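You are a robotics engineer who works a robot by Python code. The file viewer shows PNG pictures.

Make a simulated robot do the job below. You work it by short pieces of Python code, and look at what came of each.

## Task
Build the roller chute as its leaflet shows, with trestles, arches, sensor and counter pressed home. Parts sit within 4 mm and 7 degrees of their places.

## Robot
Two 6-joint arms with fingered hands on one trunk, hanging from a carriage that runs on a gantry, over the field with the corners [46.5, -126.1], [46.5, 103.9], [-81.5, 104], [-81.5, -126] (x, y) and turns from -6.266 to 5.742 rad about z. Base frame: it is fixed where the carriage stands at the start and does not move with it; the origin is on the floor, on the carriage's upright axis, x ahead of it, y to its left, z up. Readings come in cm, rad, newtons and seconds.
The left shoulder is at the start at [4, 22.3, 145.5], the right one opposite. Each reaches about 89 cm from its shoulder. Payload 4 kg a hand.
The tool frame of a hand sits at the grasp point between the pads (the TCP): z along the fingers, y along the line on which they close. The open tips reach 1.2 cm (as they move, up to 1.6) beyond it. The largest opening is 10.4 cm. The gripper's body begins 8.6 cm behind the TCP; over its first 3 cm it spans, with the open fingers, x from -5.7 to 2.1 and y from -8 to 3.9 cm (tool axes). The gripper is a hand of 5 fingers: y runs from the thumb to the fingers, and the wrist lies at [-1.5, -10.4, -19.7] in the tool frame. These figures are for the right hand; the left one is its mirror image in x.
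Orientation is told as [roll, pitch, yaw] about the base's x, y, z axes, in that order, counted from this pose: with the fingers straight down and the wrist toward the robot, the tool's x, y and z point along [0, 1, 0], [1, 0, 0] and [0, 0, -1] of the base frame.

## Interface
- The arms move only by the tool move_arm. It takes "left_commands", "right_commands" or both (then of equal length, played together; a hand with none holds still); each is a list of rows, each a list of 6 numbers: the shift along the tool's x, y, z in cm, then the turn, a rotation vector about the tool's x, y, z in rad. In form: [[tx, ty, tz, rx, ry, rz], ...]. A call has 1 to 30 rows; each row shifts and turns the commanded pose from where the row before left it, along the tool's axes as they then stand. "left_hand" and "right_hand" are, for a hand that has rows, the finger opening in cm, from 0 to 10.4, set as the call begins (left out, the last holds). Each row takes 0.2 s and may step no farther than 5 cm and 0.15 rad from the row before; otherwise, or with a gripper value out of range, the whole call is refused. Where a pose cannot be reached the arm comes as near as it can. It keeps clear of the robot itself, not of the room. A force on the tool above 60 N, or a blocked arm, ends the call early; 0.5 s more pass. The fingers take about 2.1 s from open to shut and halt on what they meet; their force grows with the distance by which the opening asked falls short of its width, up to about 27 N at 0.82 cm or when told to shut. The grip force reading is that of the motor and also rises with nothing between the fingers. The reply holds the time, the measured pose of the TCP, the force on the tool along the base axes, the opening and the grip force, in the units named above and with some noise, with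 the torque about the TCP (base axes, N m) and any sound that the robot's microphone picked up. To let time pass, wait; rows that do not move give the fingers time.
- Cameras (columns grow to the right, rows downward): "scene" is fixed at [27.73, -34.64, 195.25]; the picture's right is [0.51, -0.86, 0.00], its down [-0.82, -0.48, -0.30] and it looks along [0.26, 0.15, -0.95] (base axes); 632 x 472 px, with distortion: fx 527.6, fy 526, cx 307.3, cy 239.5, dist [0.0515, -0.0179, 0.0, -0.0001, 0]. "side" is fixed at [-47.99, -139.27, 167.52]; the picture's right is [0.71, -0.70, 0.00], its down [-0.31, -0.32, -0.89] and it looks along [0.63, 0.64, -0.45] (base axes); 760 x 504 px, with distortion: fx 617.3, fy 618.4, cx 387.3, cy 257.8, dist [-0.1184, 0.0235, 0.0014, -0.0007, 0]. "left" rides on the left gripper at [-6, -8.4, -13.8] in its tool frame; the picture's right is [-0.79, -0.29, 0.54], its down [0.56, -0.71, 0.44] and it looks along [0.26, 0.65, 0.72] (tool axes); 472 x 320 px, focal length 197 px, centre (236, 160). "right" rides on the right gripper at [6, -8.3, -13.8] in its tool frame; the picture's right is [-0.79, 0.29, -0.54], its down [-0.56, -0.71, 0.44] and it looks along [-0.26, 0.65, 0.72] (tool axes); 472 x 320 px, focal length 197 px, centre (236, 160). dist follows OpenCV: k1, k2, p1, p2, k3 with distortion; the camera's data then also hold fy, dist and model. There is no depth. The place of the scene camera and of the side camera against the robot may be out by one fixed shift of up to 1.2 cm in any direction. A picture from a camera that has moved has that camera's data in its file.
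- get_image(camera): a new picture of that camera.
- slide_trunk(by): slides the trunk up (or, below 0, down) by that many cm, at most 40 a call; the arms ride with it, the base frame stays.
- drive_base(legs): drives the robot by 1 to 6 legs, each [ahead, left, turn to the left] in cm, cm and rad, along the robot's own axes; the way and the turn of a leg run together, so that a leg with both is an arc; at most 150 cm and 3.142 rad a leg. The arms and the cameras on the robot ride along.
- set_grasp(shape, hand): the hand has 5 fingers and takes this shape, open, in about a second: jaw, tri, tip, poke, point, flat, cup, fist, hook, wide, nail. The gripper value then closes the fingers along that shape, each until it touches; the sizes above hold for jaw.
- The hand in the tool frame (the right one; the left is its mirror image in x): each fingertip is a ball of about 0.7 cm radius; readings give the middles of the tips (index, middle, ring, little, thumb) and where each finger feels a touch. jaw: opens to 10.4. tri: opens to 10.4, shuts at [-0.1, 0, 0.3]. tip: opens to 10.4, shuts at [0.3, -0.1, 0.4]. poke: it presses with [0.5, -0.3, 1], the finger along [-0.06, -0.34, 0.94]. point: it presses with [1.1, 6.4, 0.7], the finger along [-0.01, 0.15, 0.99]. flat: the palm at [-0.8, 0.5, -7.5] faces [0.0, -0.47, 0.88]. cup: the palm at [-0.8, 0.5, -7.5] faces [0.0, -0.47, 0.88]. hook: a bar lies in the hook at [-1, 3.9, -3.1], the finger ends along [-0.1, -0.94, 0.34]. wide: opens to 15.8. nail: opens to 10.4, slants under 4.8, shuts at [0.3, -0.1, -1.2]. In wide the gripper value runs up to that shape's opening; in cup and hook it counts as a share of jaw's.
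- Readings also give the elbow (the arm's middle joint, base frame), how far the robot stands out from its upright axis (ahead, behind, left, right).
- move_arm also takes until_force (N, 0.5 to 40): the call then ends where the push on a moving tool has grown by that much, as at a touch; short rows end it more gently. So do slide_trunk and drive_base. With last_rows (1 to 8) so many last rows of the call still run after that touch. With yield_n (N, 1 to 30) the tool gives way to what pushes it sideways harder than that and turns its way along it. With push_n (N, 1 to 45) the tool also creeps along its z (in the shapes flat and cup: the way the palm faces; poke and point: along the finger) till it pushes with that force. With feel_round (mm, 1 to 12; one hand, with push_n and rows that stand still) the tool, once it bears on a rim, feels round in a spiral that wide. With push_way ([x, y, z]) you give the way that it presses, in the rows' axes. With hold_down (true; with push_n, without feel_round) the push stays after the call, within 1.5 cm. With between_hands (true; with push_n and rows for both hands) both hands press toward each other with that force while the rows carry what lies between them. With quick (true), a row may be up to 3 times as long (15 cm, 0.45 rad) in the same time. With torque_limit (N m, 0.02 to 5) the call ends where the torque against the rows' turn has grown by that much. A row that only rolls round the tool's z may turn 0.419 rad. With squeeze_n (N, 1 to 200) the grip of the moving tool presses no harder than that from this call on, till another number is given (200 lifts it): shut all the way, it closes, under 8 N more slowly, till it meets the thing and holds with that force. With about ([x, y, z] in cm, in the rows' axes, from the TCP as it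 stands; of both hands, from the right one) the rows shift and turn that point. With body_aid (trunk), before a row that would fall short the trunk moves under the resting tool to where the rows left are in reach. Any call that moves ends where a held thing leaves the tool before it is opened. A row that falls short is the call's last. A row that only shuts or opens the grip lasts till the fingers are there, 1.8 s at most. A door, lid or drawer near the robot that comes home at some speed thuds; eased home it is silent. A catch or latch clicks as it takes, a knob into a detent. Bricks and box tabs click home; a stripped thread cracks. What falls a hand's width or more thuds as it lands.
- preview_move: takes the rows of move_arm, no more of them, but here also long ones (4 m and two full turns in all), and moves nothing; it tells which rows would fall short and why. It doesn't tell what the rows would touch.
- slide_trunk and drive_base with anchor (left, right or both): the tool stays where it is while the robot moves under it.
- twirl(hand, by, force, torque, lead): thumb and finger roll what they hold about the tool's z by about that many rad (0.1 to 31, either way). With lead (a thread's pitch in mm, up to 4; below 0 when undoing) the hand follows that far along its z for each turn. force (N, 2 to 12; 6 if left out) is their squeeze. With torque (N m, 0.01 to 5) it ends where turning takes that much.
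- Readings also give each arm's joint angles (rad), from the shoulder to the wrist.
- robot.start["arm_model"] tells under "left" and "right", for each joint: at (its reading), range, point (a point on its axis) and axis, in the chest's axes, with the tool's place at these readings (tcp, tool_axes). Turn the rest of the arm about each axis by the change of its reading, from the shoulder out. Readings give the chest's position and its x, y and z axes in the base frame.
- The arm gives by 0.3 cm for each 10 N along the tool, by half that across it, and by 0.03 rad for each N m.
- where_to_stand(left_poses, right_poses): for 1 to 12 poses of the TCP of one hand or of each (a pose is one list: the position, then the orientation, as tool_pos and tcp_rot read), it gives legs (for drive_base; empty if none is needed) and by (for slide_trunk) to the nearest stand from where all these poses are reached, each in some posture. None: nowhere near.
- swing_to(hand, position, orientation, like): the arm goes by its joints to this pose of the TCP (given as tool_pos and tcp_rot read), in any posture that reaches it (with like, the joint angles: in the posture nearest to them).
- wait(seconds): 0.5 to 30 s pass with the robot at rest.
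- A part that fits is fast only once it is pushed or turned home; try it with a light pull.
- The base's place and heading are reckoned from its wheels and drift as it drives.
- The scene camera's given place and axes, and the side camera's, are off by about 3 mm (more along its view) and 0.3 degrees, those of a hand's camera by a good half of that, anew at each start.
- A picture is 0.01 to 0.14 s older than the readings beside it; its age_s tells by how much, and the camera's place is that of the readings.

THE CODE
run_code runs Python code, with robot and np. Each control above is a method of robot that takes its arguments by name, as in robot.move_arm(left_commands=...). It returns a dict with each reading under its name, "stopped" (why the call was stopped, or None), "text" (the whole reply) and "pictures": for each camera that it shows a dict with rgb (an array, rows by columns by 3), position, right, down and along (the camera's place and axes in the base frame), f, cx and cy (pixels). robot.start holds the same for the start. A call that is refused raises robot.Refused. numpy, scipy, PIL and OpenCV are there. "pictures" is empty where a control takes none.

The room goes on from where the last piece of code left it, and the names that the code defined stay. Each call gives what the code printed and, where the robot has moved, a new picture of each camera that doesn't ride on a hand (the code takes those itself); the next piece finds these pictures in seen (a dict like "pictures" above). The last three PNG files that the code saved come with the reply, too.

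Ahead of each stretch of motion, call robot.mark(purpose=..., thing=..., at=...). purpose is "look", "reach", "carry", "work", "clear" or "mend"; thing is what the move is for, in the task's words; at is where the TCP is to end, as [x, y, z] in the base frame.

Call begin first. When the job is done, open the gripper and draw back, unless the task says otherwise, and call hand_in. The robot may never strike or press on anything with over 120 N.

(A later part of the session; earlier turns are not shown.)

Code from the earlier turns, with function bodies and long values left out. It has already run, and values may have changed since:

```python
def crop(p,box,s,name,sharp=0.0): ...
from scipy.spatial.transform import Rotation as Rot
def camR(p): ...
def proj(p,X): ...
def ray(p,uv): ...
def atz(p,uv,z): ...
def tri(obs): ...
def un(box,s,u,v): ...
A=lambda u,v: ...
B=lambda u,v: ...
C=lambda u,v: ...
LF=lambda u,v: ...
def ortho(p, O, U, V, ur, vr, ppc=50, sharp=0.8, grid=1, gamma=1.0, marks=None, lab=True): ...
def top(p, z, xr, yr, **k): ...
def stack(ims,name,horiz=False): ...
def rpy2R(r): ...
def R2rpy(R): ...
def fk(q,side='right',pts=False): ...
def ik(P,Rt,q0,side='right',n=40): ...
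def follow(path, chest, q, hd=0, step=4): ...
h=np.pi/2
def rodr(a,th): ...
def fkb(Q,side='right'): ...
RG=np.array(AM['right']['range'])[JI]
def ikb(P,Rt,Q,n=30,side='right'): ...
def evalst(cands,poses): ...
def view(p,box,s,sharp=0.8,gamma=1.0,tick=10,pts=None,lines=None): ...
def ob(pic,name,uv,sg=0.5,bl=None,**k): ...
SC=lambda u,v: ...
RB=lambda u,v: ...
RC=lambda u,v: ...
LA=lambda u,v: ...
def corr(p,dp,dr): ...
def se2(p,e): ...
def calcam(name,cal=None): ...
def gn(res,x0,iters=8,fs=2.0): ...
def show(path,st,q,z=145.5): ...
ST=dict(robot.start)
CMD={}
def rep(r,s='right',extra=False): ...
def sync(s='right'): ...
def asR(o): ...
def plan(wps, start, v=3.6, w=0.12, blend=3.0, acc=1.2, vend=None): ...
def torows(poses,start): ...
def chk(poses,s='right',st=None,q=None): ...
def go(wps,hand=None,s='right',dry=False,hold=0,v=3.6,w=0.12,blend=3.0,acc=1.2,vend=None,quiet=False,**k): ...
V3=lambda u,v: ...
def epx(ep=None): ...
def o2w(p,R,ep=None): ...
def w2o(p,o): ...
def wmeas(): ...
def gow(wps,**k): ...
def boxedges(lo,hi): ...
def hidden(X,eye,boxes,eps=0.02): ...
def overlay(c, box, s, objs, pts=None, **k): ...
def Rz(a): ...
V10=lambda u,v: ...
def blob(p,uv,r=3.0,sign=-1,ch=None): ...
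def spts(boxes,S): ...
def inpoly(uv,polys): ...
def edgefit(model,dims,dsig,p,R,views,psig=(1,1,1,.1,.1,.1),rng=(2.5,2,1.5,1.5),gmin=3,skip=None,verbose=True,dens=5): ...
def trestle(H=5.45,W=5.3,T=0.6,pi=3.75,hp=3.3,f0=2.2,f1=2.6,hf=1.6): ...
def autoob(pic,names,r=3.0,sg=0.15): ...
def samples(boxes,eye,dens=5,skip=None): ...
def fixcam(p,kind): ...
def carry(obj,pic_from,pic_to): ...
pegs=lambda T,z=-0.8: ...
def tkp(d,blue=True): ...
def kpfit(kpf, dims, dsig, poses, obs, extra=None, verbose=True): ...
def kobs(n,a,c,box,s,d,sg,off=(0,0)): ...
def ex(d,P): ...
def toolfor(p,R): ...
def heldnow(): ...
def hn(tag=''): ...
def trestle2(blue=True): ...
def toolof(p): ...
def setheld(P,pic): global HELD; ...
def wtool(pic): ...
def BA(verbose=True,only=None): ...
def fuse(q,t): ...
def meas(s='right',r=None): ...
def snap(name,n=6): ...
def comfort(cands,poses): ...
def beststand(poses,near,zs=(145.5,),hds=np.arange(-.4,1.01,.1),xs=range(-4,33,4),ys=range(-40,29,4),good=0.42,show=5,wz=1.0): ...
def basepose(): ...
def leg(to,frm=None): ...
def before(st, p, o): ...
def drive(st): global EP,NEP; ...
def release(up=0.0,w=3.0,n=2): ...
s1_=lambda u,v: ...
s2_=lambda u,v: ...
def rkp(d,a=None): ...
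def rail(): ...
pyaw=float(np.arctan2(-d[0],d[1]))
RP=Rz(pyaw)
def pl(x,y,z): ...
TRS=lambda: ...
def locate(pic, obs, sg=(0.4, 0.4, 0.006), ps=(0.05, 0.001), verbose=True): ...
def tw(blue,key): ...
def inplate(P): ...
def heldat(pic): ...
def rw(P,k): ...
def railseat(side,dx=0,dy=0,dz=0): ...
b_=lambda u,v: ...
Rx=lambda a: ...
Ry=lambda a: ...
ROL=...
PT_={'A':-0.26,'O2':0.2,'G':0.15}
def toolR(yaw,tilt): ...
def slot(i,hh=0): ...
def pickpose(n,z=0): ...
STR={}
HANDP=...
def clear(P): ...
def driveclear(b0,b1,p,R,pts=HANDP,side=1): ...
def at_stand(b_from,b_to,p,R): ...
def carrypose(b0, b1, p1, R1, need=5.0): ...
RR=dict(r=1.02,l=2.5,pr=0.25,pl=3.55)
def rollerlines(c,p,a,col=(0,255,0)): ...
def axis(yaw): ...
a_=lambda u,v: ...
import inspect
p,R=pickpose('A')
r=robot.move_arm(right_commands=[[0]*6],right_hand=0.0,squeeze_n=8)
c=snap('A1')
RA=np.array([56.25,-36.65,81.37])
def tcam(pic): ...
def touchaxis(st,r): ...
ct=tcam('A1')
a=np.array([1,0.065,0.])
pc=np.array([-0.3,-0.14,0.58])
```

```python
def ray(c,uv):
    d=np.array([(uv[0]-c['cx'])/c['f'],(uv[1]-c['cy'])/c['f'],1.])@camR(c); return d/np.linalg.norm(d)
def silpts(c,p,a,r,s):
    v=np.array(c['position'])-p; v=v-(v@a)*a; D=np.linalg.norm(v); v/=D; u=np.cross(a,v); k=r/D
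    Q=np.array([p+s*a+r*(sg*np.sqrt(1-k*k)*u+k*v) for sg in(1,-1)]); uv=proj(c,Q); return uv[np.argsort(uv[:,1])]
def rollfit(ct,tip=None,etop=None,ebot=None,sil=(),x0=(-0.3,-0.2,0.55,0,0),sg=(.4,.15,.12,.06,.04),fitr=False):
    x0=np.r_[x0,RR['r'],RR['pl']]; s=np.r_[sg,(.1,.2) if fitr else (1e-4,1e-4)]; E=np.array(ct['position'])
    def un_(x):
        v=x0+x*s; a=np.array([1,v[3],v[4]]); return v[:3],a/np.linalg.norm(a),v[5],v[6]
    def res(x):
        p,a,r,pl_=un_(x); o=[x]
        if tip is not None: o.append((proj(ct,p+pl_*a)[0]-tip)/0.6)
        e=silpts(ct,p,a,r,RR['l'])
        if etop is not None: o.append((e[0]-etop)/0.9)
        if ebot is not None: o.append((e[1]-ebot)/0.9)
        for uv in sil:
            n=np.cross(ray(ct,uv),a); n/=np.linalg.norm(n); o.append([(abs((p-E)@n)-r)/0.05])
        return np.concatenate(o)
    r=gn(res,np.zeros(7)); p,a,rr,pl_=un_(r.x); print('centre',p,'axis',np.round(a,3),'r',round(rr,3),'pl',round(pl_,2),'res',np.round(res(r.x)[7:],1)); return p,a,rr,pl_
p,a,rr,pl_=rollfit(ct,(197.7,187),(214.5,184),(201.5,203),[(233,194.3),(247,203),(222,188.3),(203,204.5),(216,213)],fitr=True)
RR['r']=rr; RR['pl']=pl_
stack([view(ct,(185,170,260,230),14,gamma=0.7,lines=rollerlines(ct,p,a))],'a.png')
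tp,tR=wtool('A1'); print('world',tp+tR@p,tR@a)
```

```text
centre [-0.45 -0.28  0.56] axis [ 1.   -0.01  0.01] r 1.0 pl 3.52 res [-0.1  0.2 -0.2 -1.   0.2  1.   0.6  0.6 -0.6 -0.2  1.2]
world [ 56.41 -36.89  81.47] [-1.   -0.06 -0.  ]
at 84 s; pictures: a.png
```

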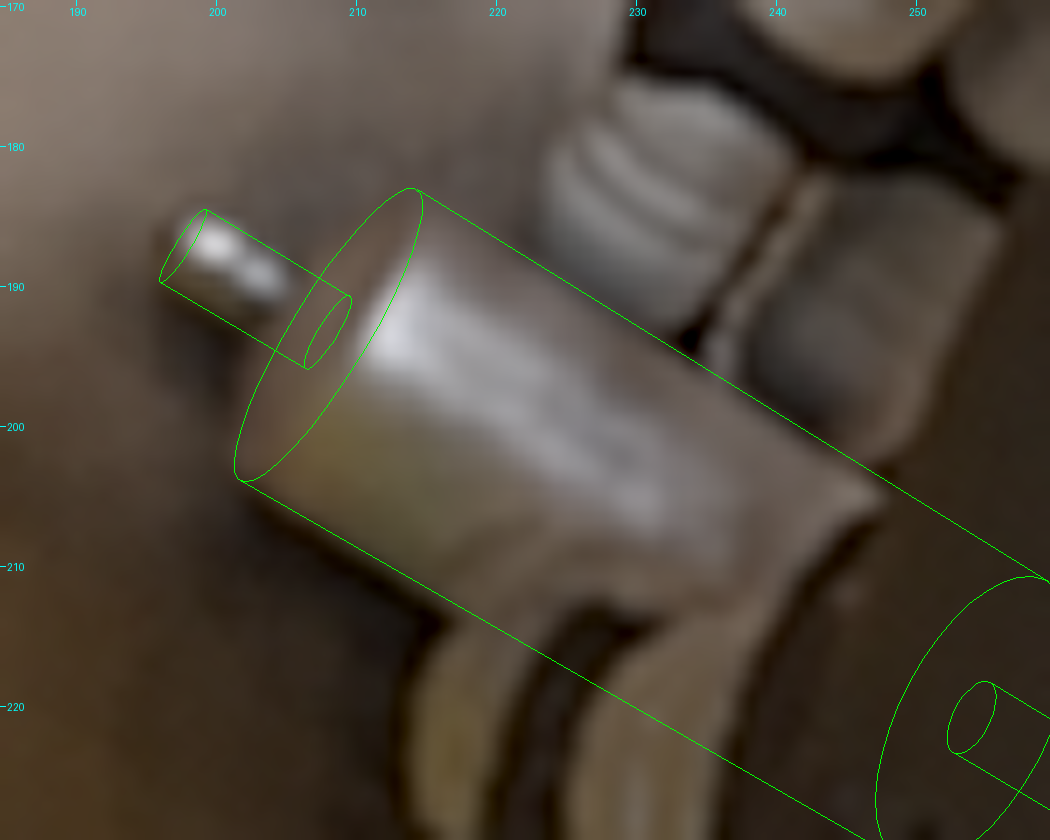

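```python
def setroll(p,a):
    global HELD
    HELD=(np.array(p),Rot.align_vectors([a],[[1,0,0]])[0].as_matrix())
def rolltool(i,hh,tilt=-0.5,d=(0,0,0)):
    return toolfor(slot(i,hh)+RP@np.array(d,float),toolR(h+pyaw,tilt))
setroll(p,a)
P1=rolltool(1,2.0); print(P1, slot(1,0))
p0,R0_=wmeas()
robot.mark(purpose='carry',thing='silver roller',at=[float(x) for x in w2o(*rolltool(1,0.5))[0]])
wps=[(p0+[0,0.6,7.0],R0_),(np.array([P1[0][0],-18,95.0]),P1[1]),(P1[0]+[0,0,3.6],P1[1]),P1]
gow(wps,dry=True)
r=gow(wps,hold=2,vend=0.6)
c=snap('A2'); ct=tcam('A2'); print(r.get('right_touch'))
tp,tR=wtool('A2'); hp,hR=heldat('A2')
objs=[(rail(),*railseat(s)) for s in(-1,1)]
stack([overlay(c,(130,120,330,280),6,objs,gamma=0.8,lines=rollerlines(c,hp,hR[:,0],(255,0,0)))],'a.png')
view(c,(130,120,330,280),6,gamma=0.8).save('b.png')
```

```text
(array([54.65, -7.22, 91.06]), array([[-1.  ,  0.07, -0.04],
       [ 0.09,  0.87, -0.48],
       [ 0.  , -0.48, -0.88]])) [55.04 -7.97 88.71]
rows 13 ikerr 0.0 qmin [-0.3   0.17  0.98  0.29 -1.73 -1.72] qmax [ 0.15  0.98  1.79  1.51 -1.09 -0.81] maxstep 0.21975877660196375
every row is in reach
right fingertips at the last pose, as now bent (base frame): [[53.9, -6.0, 90.1], [55.6, -6.2, 90.1], [57.3, -5.2, 96.3], [58.9, -5.3, 97.0], [54.4, -8.8, 91.7]]
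t 87.9 stop None pos [54.53, -7.11, 91.03] rot [0.003, 0.505, 1.493] F [0.2, 0.1, -0.6] T [-0.03, -0.05, 0.0] w 1.41 g 7.8 q [ 0.14  0.17  1.58  0.29 -1.64 -0.92]
    right_mean force [-0.35, -0.35, -0.46]
    right_touch [[0.72, 0.78, 0.49], [-1.02, 0.76, 0.47], None, None, [0.03, -1.1, 0.42]]
    right joints allow a turn about the tool's z of [3.491, -0.873]
   err mm [-1.36  0.59  0.6 ] mrad [-2.48  1.92  3.88]
[[0.72, 0.78, 0.49], [-1.02, 0.76, 0.47], None, None, [0.03, -1.1, 0.42]]
at 88 s; pictures: scene, side, a.png, b.png
```

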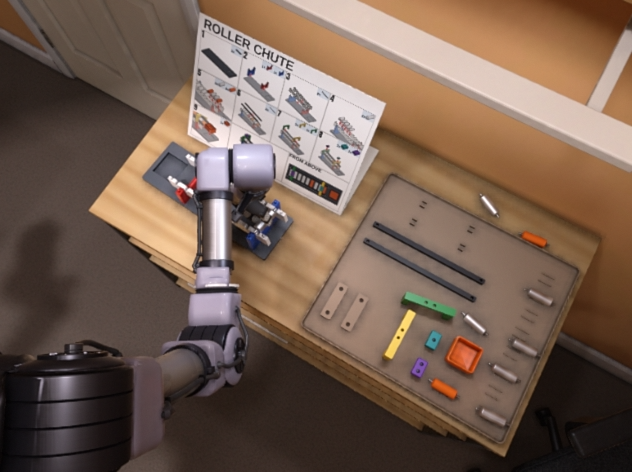

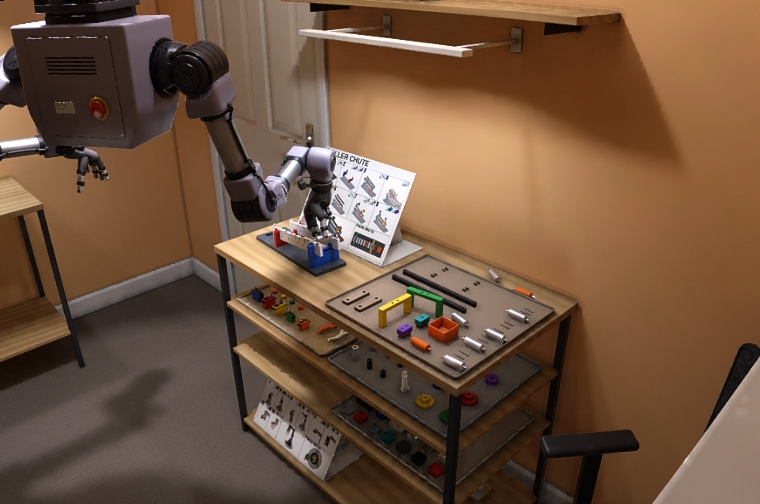

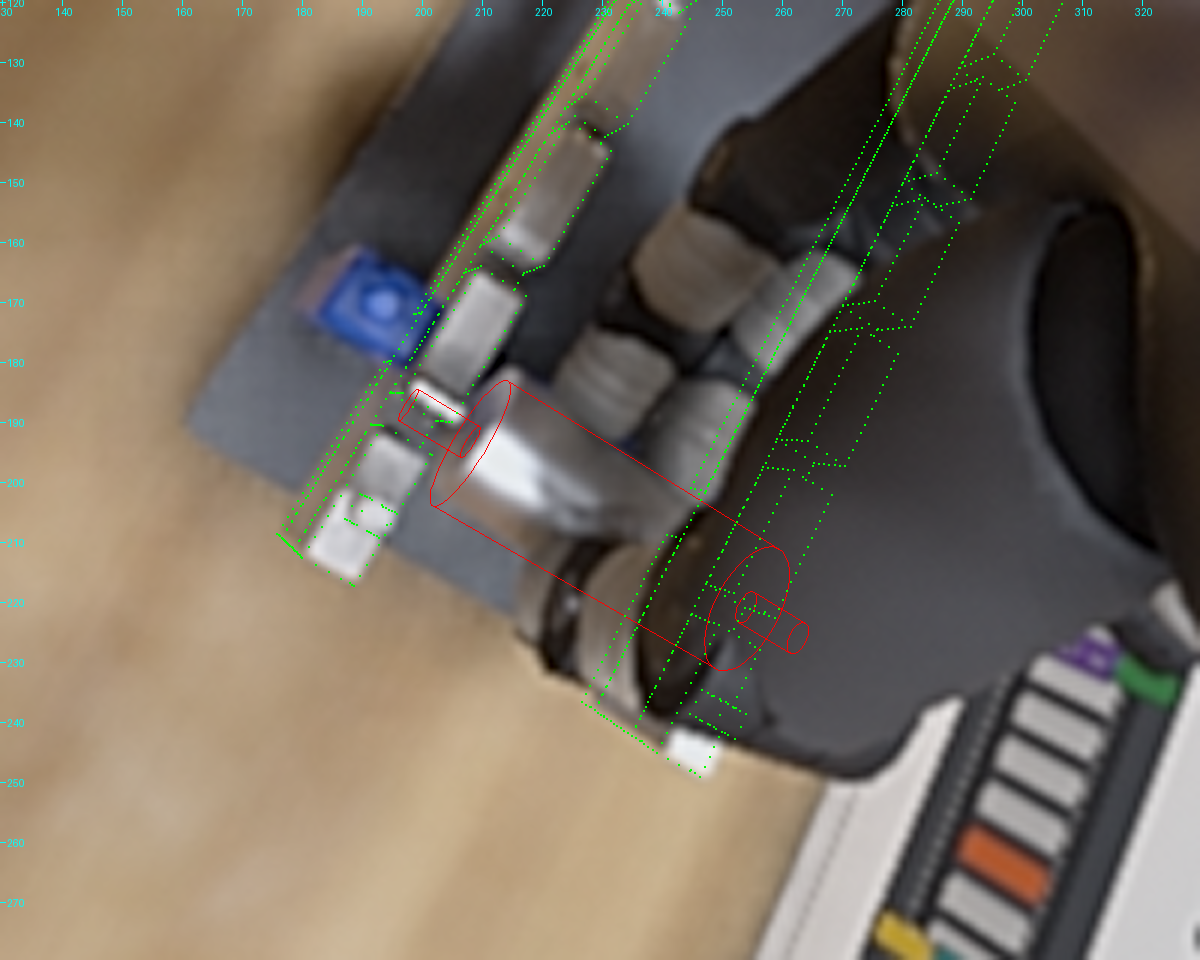

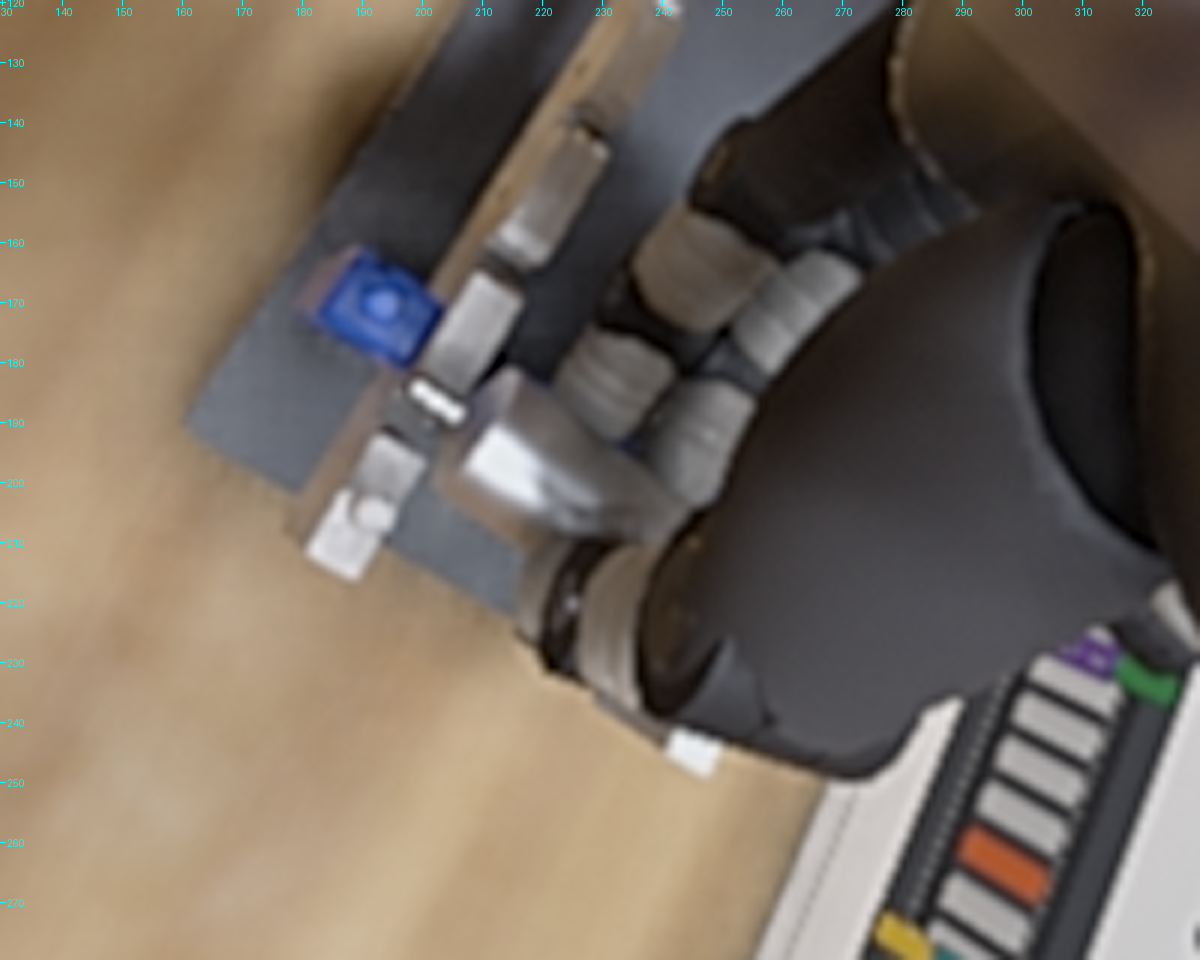

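```python
near=railseat(-1)
K={k:rw(near,k) for k in['pinL','pinR','NLt','FLt','NRt']}; print({k:(np.round(v,2),proj(c,v)[0]) for k,v in K.items()}); print(proj(c,tw(True,'pegN')))
stack([view(c,(175,155,250,220),14,gamma=0.8,lines=rollerlines(c,hp,hR[:,0],(255,0,0)),pts=[proj(c,v)[0] for v in K.values()]+[proj(c,tw(True,'pegN'))[0]]),view(c,(175,155,250,220),14,gamma=0.8)],'a.png')
```

```text
{'pinL': (array([53.52, 16.22, 87.95]), array([303.26,  19.62])), 'pinR': (array([51.79, -9.06, 90.51]), array([192.03, 205.91])), 'NLt': (array([53.15, 17.1 , 87.  ]), array([298.93,  17.89])), 'FLt': (array([54.  , 17.04, 87.  ]), array([303.67,  22.74])), 'NRt': (array([ 51.29, -10.05,  89.75]), array([180.  , 212.58]))}
[[193.14 170.41]]
at 88 s; pictures: a.png
```

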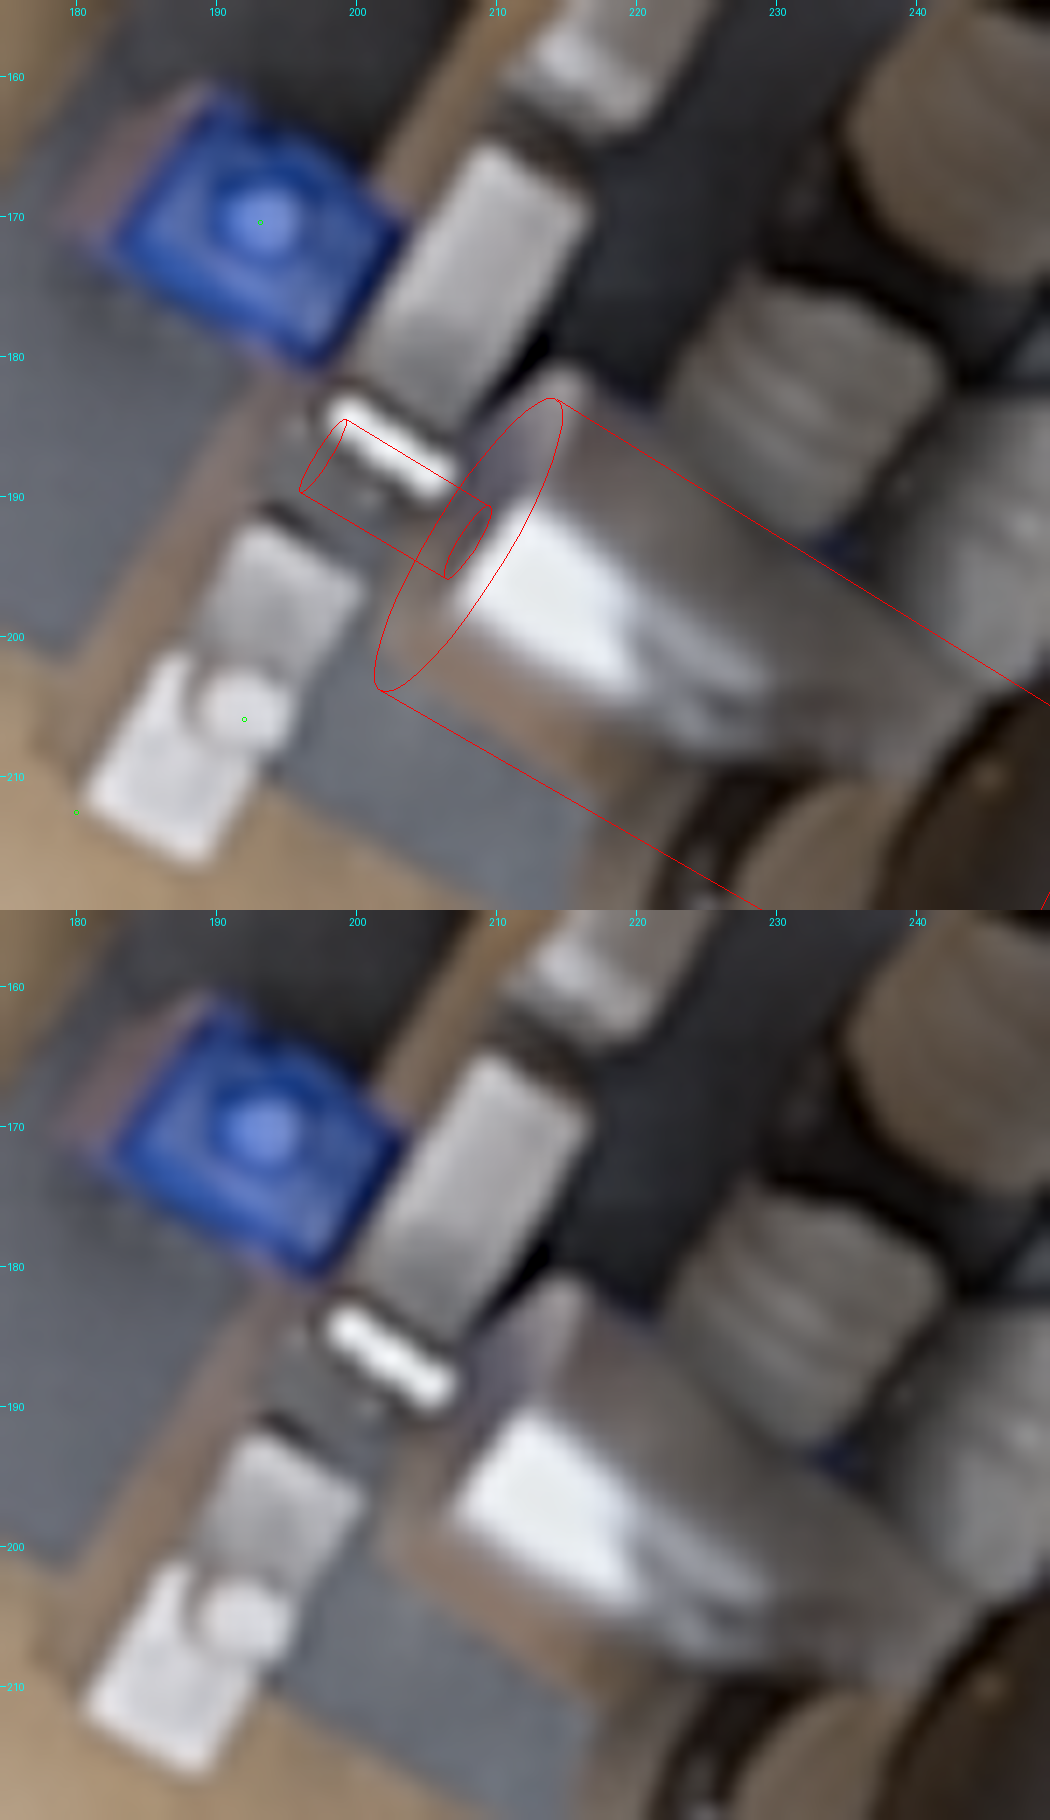

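```python
c=locate('A2',[(tw(True,'pegN'),(193.5,170.2),.5),(K['pinR'],(192,205.2),.5),(K['NRt'],(180.4,211.8),.7),(rw(near,'FRt'),(188.7,216.5),.7),(rw(railseat(1),'FRt'),(247,249.2),.8)],sg=(.03,.03,.0005))
ct=tcam('A2')
p,a,_,_=rollfit(ct,(197.5,184.5),(216,181),(201.5,200.5),[(221,184),(233.5,194),(244,202),(205,203.5),(216,211.5)],x0=(-0.45,-0.25,0.56,0,0),sg=(.15,.15,.1,.08,.04))
setroll(p,a); hp,hR=heldat('A2'); print('rel slot',RP.T@(hp-slot(1,0)),'axis',RP.T@hR[:,0])
view(c,(175,155,250,220),14,gamma=0.8,lines=rollerlines(c,hp,hR[:,0],(255,0,0))).save('a.png')
```

```text
ep [0.0287, -0.0556, -0.0023] pic [-0.1  0.3 -0.   0.1  0.1  0.1] res (-0.2,-0.2) (0.3,0.3) (-0.2,0.3) (0.1,0.4) (-0.5,-0.6)
centre [-0.36 -0.27  0.54] axis [ 1.    0.04 -0.01] r 1.0 pl 3.52 res [ 1.3 -0.8 -0.9  0.2 -0.2  0.6  1.8  0.3 -0.4 -0.   0.9]
rel slot [-0.23  0.24  2.06] axis [-1.    0.06 -0.01]
at 88 s; pictures: a.png
```

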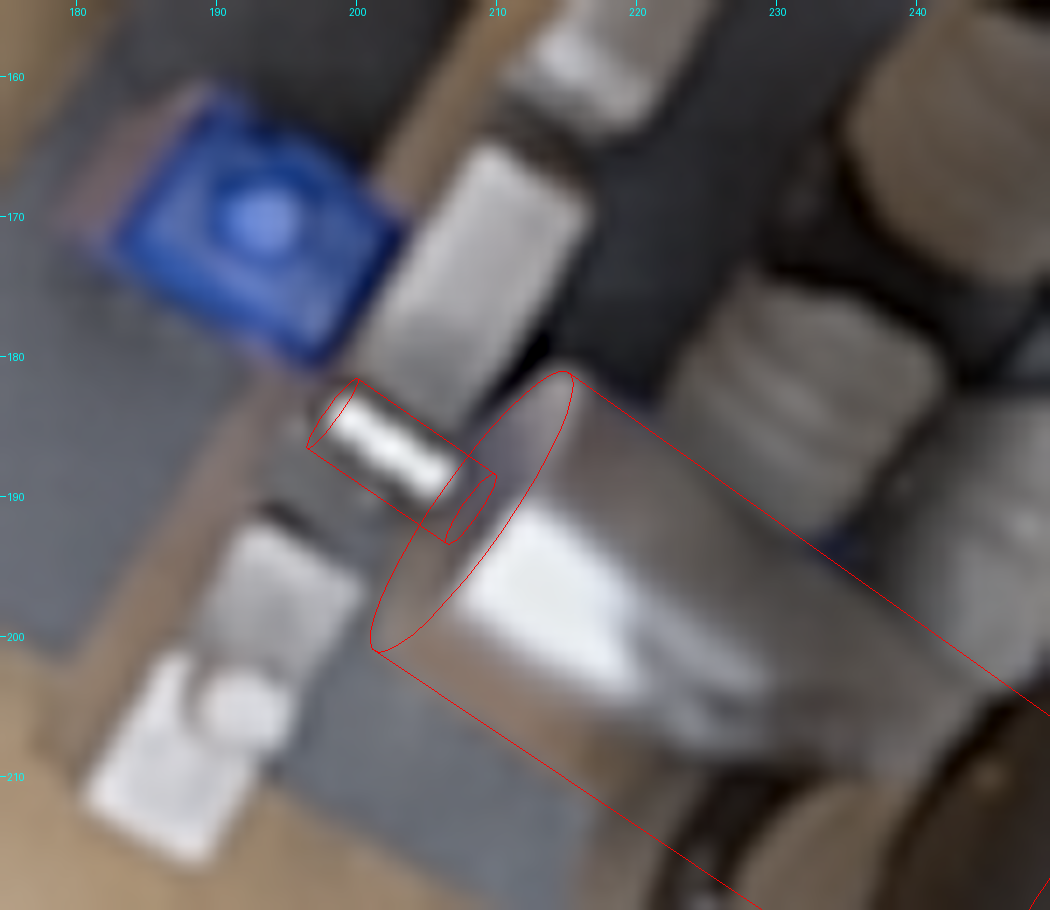

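```python
CMD['right']=w2o(*wtool('A2'))
r=gow([rolltool(1,1.9),rolltool(1,0.15)],v=0.6,acc=0.3,blend=0.3,w=0.06,until_force=3,hold=1)
c=snap('A3'); hp,hR=heldat('A3'); print('rel slot',RP.T@(hp-slot(1,0)),'axis',RP.T@hR[:,0])
stack([overlay(c,(175,155,250,220),14,objs,gamma=0.8,lines=rollerlines(c,hp,hR[:,0],(255,0,0))),view(c,(175,155,250,220),14,gamma=0.8)],'a.png')
```

```text
t 89.3 stop None pos [54.76, -7.37, 89.27] rot [0.017, 0.501, 1.557] F [-0.9, 0.5, 1.9] T [0.0, -0.02, 0.03] w 1.4 g 8.2 q [ 0.16  0.17  1.51  0.3  -1.6  -0.99]
    right_touch [[0.72, 0.85, 0.58], [-0.9, 0.66, 0.48], None, None, [-0.1, -1.13, 0.31]]
    right joints allow a turn about the tool's z of [3.316, -1.396]
   err mm [0.79 0.71 0.93] mrad [1.03 4.37 1.35]
rel slot [0.07 0.09 0.24] axis [-1. -0.  0.]
at 89 s; pictures: scene, side, a.png
```

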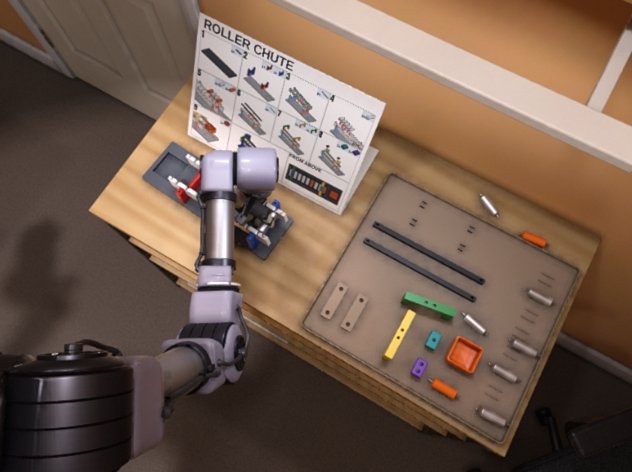

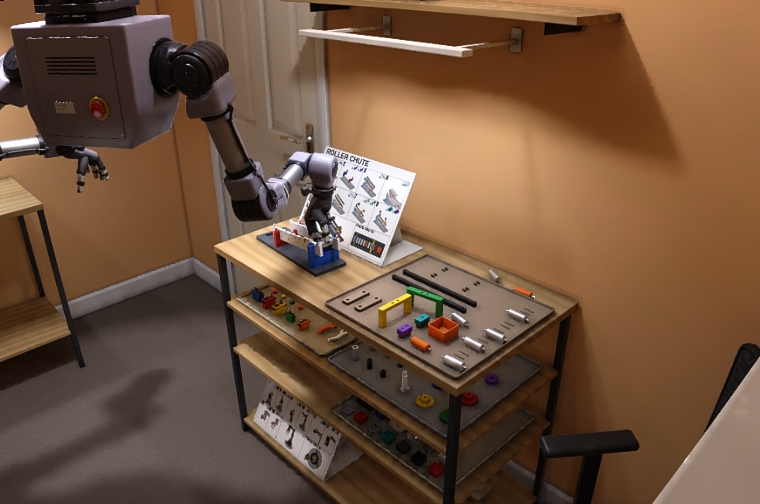

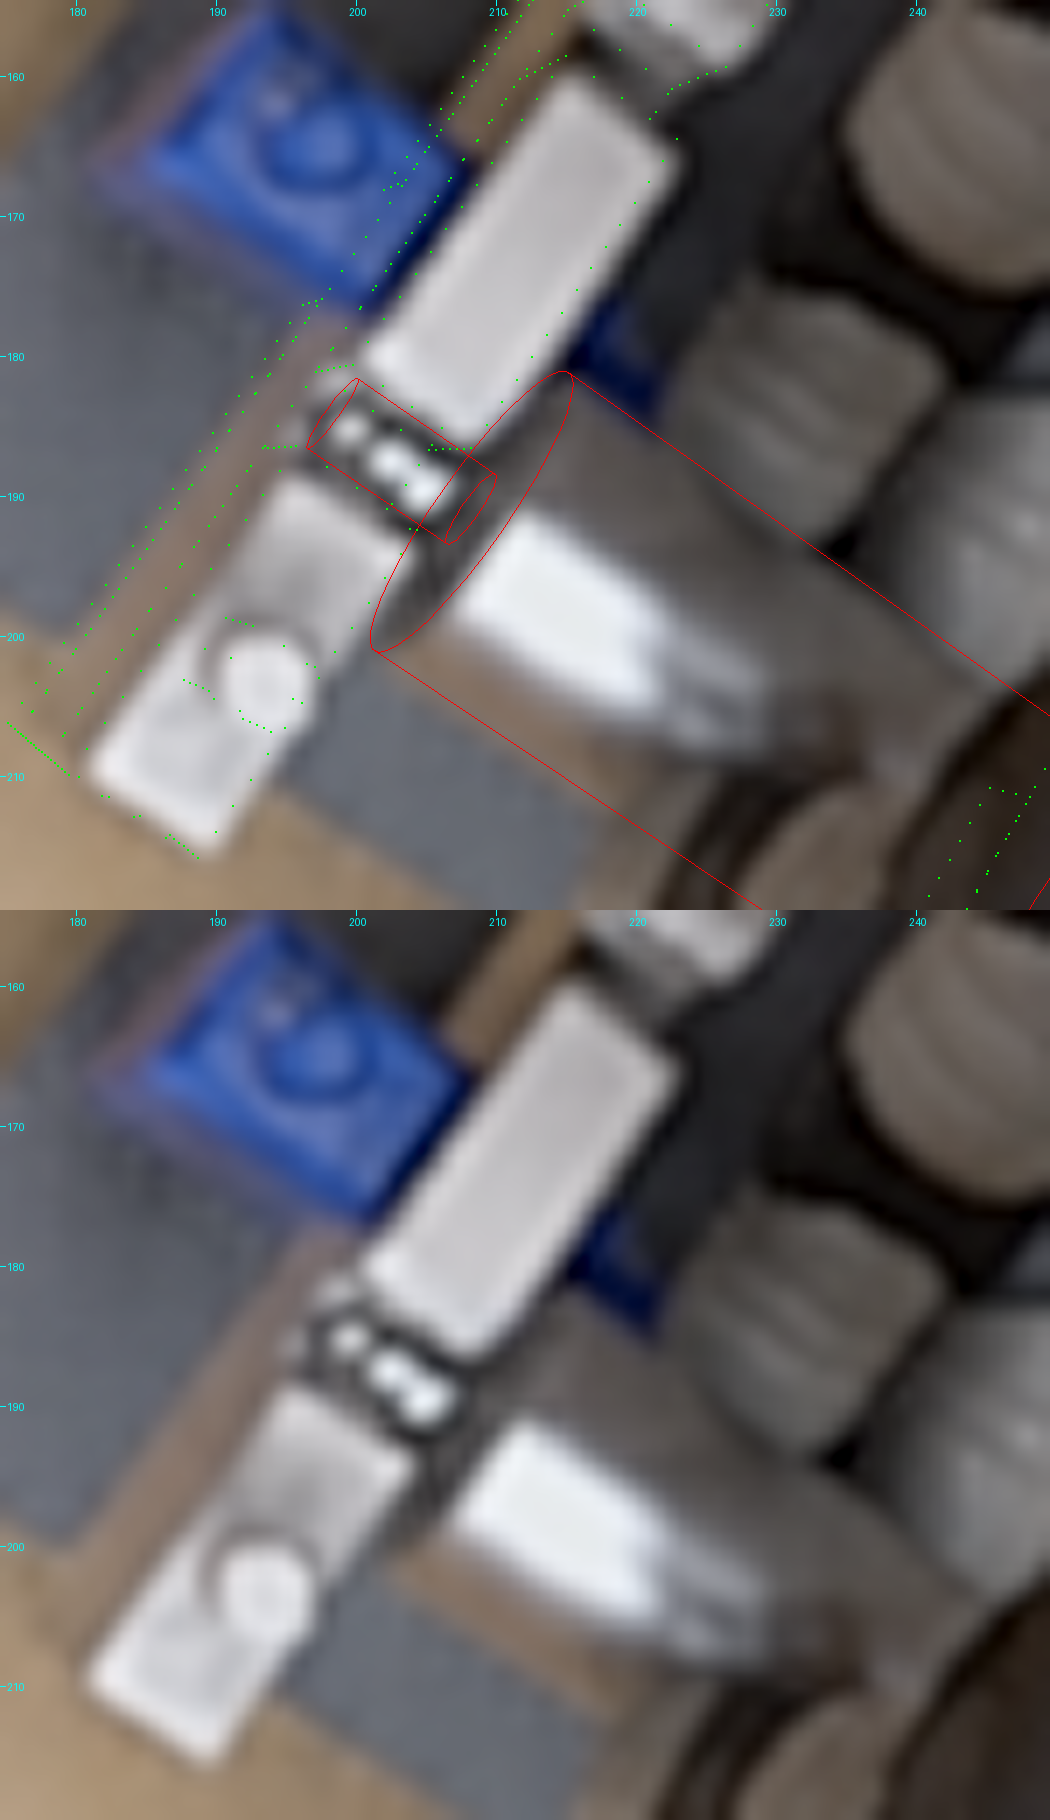

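```python
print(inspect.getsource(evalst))
ORDER={1:'A',2:'B',3:'C',4:'D',5:'E',6:'O1',7:'F',8:'G',9:'O2'}
cands=np.array([(x,y,hd,z) for x in range(-4,37,4) for y in range(-32,17,4) for hd in np.arange(-.4,1.01,.1) for z in(145.5,137.5)],float)
for i,n in ORDER.items():
    if i==1: continue
    m=comfort(cands,[pickpose(n),pickpose(n,7),rolltool(i,0.5),rolltool(i,5)])
    mm=m.min(1); j=np.argsort(-mm)[:3]; print(i,n,[(cands[k].round(1).tolist(),round(mm[k],2)) for k in j], 'STP',comfort(np.array([[1,0,.56,145.5]]),[pickpose(n),rolltool(i,0.5)]).round(2))
```

```text
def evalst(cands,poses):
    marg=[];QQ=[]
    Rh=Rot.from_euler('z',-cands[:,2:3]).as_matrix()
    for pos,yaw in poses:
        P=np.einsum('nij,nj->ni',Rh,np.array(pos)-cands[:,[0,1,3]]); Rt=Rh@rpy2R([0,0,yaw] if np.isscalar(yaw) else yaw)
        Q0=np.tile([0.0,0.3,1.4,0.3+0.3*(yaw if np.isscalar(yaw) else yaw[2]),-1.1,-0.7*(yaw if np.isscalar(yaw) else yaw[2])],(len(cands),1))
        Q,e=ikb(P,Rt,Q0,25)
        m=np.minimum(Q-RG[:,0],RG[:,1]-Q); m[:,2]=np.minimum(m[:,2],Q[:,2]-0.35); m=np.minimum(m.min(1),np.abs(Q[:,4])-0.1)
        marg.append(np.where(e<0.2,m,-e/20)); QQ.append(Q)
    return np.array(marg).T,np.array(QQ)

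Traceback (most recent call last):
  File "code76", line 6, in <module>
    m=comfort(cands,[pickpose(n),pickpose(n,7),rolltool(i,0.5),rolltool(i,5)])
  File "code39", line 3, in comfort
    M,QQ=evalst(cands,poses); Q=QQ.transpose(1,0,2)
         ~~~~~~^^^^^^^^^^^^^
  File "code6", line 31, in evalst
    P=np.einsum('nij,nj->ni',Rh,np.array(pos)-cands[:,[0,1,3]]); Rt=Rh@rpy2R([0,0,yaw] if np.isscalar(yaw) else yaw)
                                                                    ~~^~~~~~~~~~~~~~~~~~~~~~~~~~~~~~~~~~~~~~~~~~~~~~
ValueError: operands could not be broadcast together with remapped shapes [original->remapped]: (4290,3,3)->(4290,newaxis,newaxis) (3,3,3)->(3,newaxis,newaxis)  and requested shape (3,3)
at 89 s; pictures: none, as the robot has not moved
```

```python
def pr(*P): return [(p,list(R2rpy(R))) for p,R in P]
for i,n in ORDER.items():
    if i==1: continue
    m=comfort(cands,pr(pickpose(n),pickpose(n,7),rolltool(i,0.5),rolltool(i,5)))
    mm=m.min(1); j=np.argsort(-mm)[:3]; print(i,n,[(cands[k].round(1).tolist(),round(float(mm[k]),2)) for k in j], 'STP',comfort(np.array([[1,0,.56,145.5]]),pr(pickpose(n),rolltool(i,0.5))).round(2))
print(RG)
```

```text
2 B [([0.0, -28.0, 0.8, 145.5], 0.31), ([-4.0, -24.0, 0.7, 145.5], 0.29), ([-4.0, -28.0, 0.9, 145.5], 0.27)] STP [[-0.02  0.41]]
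3 C [([-4.0, -8.0, 0.4, 145.5], 0.07), ([-4.0, 0.0, 0.3, 137.5], 0.07), ([4.0, -4.0, 0.3, 145.5], 0.07)] STP [[-0.24  0.43]]
4 D [([-4.0, -8.0, 0.4, 137.5], 0.15), ([-4.0, -12.0, 0.4, 137.5], 0.1), ([-4.0, -4.0, 0.4, 137.5], 0.1)] STP [[-0.37  0.41]]
5 E [([-4.0, -12.0, 0.5, 137.5], 0.16), ([0.0, -8.0, 0.5, 137.5], 0.15), ([-4.0, -12.0, 0.6, 137.5], 0.08)] STP [[-0.48  0.36]]
6 O1 [([0.0, 12.0, 0.2, 137.5], 0.13), ([4.0, 8.0, 0.3, 145.5], 0.13), ([-4.0, 8.0, 0.2, 137.5], 0.12)] STP [[-0.43  0.31]]
7 F [([0.0, -20.0, 0.7, 137.5], 0.07), ([4.0, -16.0, 0.6, 137.5], 0.04), ([4.0, -20.0, 0.6, 137.5], 0.02)] STP [[-0.62  0.28]]
8 G [([4.0, -24.0, 1.0, 137.5], 0.34), ([4.0, -20.0, 1.0, 137.5], 0.32), ([4.0, -16.0, 0.9, 137.5], 0.28)] STP [[-0.69  0.24]]
9 O2 [([8.0, -16.0, 0.7, 137.5], -0.0), ([8.0, -20.0, 0.7, 137.5], -0.03), ([4.0, -24.0, 0.9, 137.5], -0.03)] STP [[-0.79  0.21]]
[[-1.15  2.97]
 [-0.4   2.57]
 [ 0.03  2.51]
 [-2.86  2.86]
 [-2.01  2.01]
 [-3.    3.  ]]
at 89 s; pictures: none, as the robot has not moved
```

```python
cands=np.array([(x,y,hd,z) for x in range(-20,21,4) for y in range(-32,17,4) for hd in np.arange(0,1.11,.1) for z in(145.5,137.5,130,122,114)],float)
MM={}
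for i,n in ORDER.items():
    if i==1: continue
    m=comfort(cands,pr(pickpose(n),pickpose(n,10),rolltool(i,0.5),rolltool(i,5)))
    mm=m.min(1); MM[n]=mm; j=np.argsort(-mm)[:3]; print(i,n,[(cands[k].round(1).tolist(),round(float(mm[k]),2)) for k in j])
for grp in(['B','C','D','E'],['B','C','D','E','O1'],['C','D','E','O1'],['F','G'],['F','G','O2'],['E','F']):
    mm=np.min([MM[n] for n in grp],0); j=np.argsort(-mm)[:3]; print(grp,[(cands[k].round(1).tolist(),round(float(mm[k]),2)) for k in j])
```

```text
2 B [([-12.0, -12.0, 0.6, 137.5], 0.36), ([-8.0, -12.0, 0.5, 137.5], 0.31), ([-8.0, -16.0, 0.6, 137.5], 0.31)]
3 C [([-8.0, -4.0, 0.3, 137.5], 0.19), ([-12.0, 0.0, 0.2, 122.0], 0.17), ([-8.0, 0.0, 0.2, 130.0], 0.14)]
4 D [([-12.0, -4.0, 0.3, 122.0], 0.18), ([-8.0, -4.0, 0.4, 130.0], 0.17), ([-8.0, -8.0, 0.4, 137.5], 0.16)]
5 E [([-4.0, -12.0, 0.5, 137.5], 0.16), ([-12.0, -12.0, 0.5, 122.0], 0.14), ([-8.0, -8.0, 0.4, 122.0], 0.14)]
6 O1 [([-8.0, 12.0, 0.2, 130.0], 0.2), ([-8.0, 8.0, 0.3, 137.5], 0.2), ([-12.0, 8.0, 0.3, 130.0], 0.19)]
7 F [([-8.0, -16.0, 0.6, 114.0], 0.2), ([0.0, -12.0, 0.6, 130.0], 0.12), ([-4.0, -12.0, 0.6, 122.0], 0.09)]
8 G [([4.0, -24.0, 1.0, 137.5], 0.34), ([0.0, -24.0, 0.9, 130.0], 0.29), ([12.0, -28.0, 1.1, 145.5], 0.29)]
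9 O2 [([-4.0, -20.0, 0.8, 122.0], 0.09), ([0.0, -16.0, 0.6, 122.0], 0.04), ([0.0, -16.0, 0.6, 114.0], 0.03)]
['B', 'C', 'D', 'E'] [([0.0, -16.0, 0.4, 145.5], -0.13), ([0.0, -12.0, 0.4, 145.5], -0.13), ([0.0, -12.0, 0.3, 145.5], -0.16)]
['B', 'C', 'D', 'E', 'O1'] [([0.0, -12.0, 0.4, 145.5], -0.13), ([-4.0, -8.0, 0.3, 137.5], -0.18), ([4.0, -16.0, 0.4, 145.5], -0.18)]
['C', 'D', 'E', 'O1'] [([0.0, -12.0, 0.4, 145.5], -0.13), ([-4.0, -8.0, 0.3, 137.5], -0.18), ([4.0, -16.0, 0.4, 145.5], -0.18)]
['F', 'G'] [([-4.0, -12.0, 0.5, 114.0], -0.03), ([0.0, -12.0, 0.5, 122.0], -0.03), ([12.0, -16.0, 0.7, 145.5], -0.05)]
['F', 'G', 'O2'] [([4.0, -20.0, 0.7, 137.5], -0.08), ([12.0, -20.0, 0.7, 145.5], -0.09), ([0.0, -12.0, 0.5, 114.0], -0.1)]
['E', 'F'] [([0.0, -16.0, 0.5, 137.5], -0.12), ([4.0, -12.0, 0.5, 137.5], -0.13), ([4.0, -20.0, 0.6, 145.5], -0.14)]
at 89 s; pictures: none, as the robot has not moved
```

```python
OBS={'chuteH':([49.5,-10.6,80],[61,0,90.7]),'chuteM':([50,0,80],[61.5,9,89.2]),'chuteL':([50.5,9,80],[62,17.5,88.3]),
     'yellow':([43.7,-44.1,80],[54.4,-42.4,86]),'green':([55.8,-51,80],[59.4,-40.5,86]),'teal':([50.3,-51.2,80],[53.9,-48.8,83.1]),'purple':([43.8,-51.2,80],[47.3,-48.8,83.1]),'bin':([49,-60.3,80],[55.6,-53.7,83.3])}
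def obsclear(X):
    best=(99,None)
    for k,(lo,hi) in OBS.items():
        d=np.linalg.norm(X-np.clip(X,lo,hi),axis=1).min()
        if d<best[0]: best=(round(float(d),1),k)
    return best
def drivepath(b0,b1,p,R,n=20):
    lg=leg(b1,b0); pos=np.array([b0[0],b0[1],0.]); pl_=Rz(-b0[2])@(p-pos); Rl=Rz(-b0[2])@R; out=[(p,R)]
    for k in range(n):
        pos=pos+Rz(b0[2]+lg[2]*(k+.5)/n)@np.array([lg[0],lg[1],0])/n; Q=Rz(b0[2]+lg[2]*(k+1)/n); out.append((Q@pl_+pos,Q@Rl))
    return out
def pathclear(poses,pts=HANDP):
    return min(obsclear(pts@R.T+p) for p,R in poses),round(min(clear(pts@R.T+p) for p,R in poses),1)
def toward(n,st,z=7.5):
    b0=basepose(); p1,R1=w2o(*pickpose(n,z)); pc,Rc=carrypose(b0,st,p1,R1); return pc,Rc
STR['B']=np.array([0,-28,0.8])
pc,Rc=toward('B',STR['B']); print(pc,R2rpy(Rc),pathclear(drivepath(basepose(),STR['B'],pc,Rc)))
p0,R0_=CMD['right']
up=p0-R0_[:,2]*2.2+[0,-0.5,1.2]
wps=[(up,R0_),(up+[0,-5,3.0],R0_),(np.array([pc[0],-22,95]),Rot.from_rotvec(Rot.from_matrix(Rc@R0_.T).as_rotvec()*.5).as_matrix()@R0_),(pc,Rc)]
poses=plan(wps,CMD['right']); print([pathclear([q]) for q in poses]); go(wps,dry=True)
```

```text
[ 52.66 -41.8   89.2 ] [ 0.    0.   -0.46] ((2.1, 'green'), np.float64(24.1))
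[((0.0, 'chuteH'), np.float64(11.2)), ((0.8, 'chuteH'), np.float64(12.2)), ((2.8, 'chuteH'), np.float64(13.2)), ((4.3, 'chuteH'), np.float64(13.5)), ((4.6, 'chuteH'), np.float64(13.5)), ((5.0, 'chuteH'), np.float64(13.5)), ((5.3, 'chuteH'), np.float64(13.6)), ((5.5, 'chuteH'), np.float64(13.8)), ((6.0, 'chuteH'), np.float64(14.1)), ((6.8, 'chuteH'), np.float64(14.5)), ((7.8, 'chuteH'), np.float64(15.1)), ((9.0, 'chuteH'), np.float64(16.0)), ((10.6, 'chuteH'), np.float64(16.3)), ((12.5, 'chuteH'), np.float64(16.7)), ((10.8, 'green'), np.float64(17.0)), ((8.9, 'green'), np.float64(17.7)), ((7.2, 'green'), np.float64(18.8)), ((5.7, 'yellow'), np.float64(20.4)), ((3.9, 'yellow'), np.float64(21.5)), ((2.9, 'yellow'), np.float64(22.7)), ((2.5, 'yellow'), np.float64(23.6)), ((2.2, 'yellow'), np.float64(24.1))]
rows 22 ikerr 0.0 qmin [-0.81  0.17  1.54 -0.1  -1.73 -0.98] qmax [ 0.16  0.92  2.    0.54 -0.68  1.81] maxstep 0.1829965330823612
every row is in reach
right fingertips at the last pose, as now bent (base frame): [[54.1, -41.7, 88.8], [53.3, -43.2, 88.8], [51.1, -44.0, 95.7], [50.1, -45.3, 96.2], [51.2, -41.1, 88.9]]
at 89 s; pictures: scene, side
```

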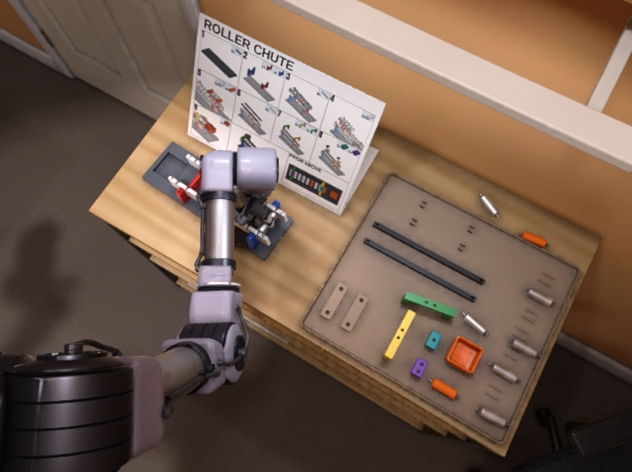

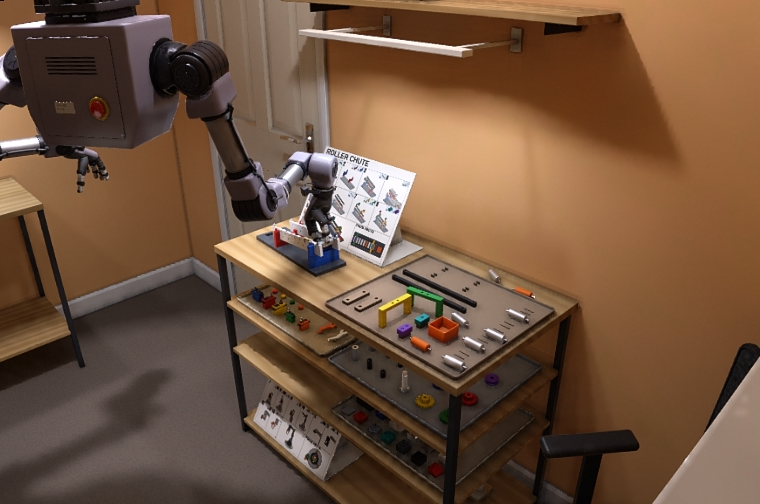

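```python
def L3(p): return [float(x) for x in p]
def letgo(thing,w=2.8,dirn=None,dist=3.6,pre=2):
    p0,R0_=CMD['right']
    d=(-R0_[:,2]+[0,0,0.6]) if dirn is None else np.array(dirn,float); d=d/np.linalg.norm(d); up=p0+d*dist
    robot.mark(purpose='clear',thing=thing,at=L3(up))
    poses=plan([(up,R0_)],CMD['right'],v=2.0,acc=0.7,vend=1.2)
    r=robot.move_arm(right_commands=[[0.]*6]*pre+torows(poses,CMD['right']),right_hand=w); rep(r)
    if r['stopped']: sync()
    else: CMD['right']=poses[-1]
    return r
def mid(Ra,Rb,t=.5): return Rot.from_rotvec(Rot.from_matrix(Rb@Ra.T).as_rotvec()*t).as_matrix()@Ra
def rollview(c,p,a,s=12,W=45,Hh=35,**k):
    u,v=proj(c,p)[0]; box=(int(max(0,u-W)),int(max(0,v-Hh)),int(u+W),int(v+Hh)); return view(c,box,s,lines=rollerlines(c,p,a),**k)
r=letgo('silver roller')
c=snap('A4'); imA=rollview(c,slot(1,0),RP[:,0],s=9,W=60,Hh=45,gamma=0.8)
robot.mark(purpose='reach',thing='silver roller',at=L3(w2o(*pickpose('B'))[0]))
p0,R0_=CMD['right']
wps=[(np.array([p0[0]-.5,-16,95]),mid(R0_,Rc,.3)),(np.array([pc[0],-34,93]),mid(R0_,Rc,.8)),(pc,Rc)]
print(pathclear(plan(wps,CMD['right'])[1:]))
r=go(wps,hand=3.2,w=0.14)
drive(STR['B'])
c=snap('B0'); print(wtool('B0'))
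x,y,z,yw=ROL['B']
stack([imA,rollview(c,np.array([x,y,z]),axis(yw),s=9,W=60,Hh=45,gamma=0.7)],'a.png')
```

```text
t 91.8 stop None pos [54.79, -6.35, 92.53] rot [0.015, 0.501, 1.557] F [-0.1, 0.2, -0.2] T [-0.05, -0.01, 0.01] w 2.67 g 0.1 q [ 0.17  0.16  1.59  0.29 -1.7  -0.96]
    right joints allow a turn about the tool's z of [3.665, -0.698]
((1.4, 'chuteH'), np.float64(12.3))
t 95.7 stop None pos [52.63, -41.92, 89.31] rot [-0.002, 0.0, -0.459] F [-0.8, -0.5, 0.0] T [-0.01, 0.04, 0.02] w 3.15 g 0.1 q [-0.81  0.91  1.6  -0.1  -0.68  1.81]
    right joints allow a turn about the tool's z of [2.269, -0.349]
   err mm [-1.11 -0.49  0.67] mrad [-3.79  0.22  1.34]
t 97.8 stop None pos [59.95, -56.19, 89.25] rot [-0.005, -0.001, -0.222] F [0.3, 1.0, 0.0] T [0.02, 0.02, -0.03] w 3.15 g 0.1 q [-0.81  0.9   1.59 -0.1  -0.68  1.81]
base [ -0.07 -27.98   0.8 ]
(array([ 59.83, -56.14,  89.29]), array([[ 0.22,  0.98,  0.  ],
       [ 0.98, -0.22, -0.  ],
       [-0.  ,  0.  , -1.  ]]))
at 98 s; pictures: scene, side, a.png
```

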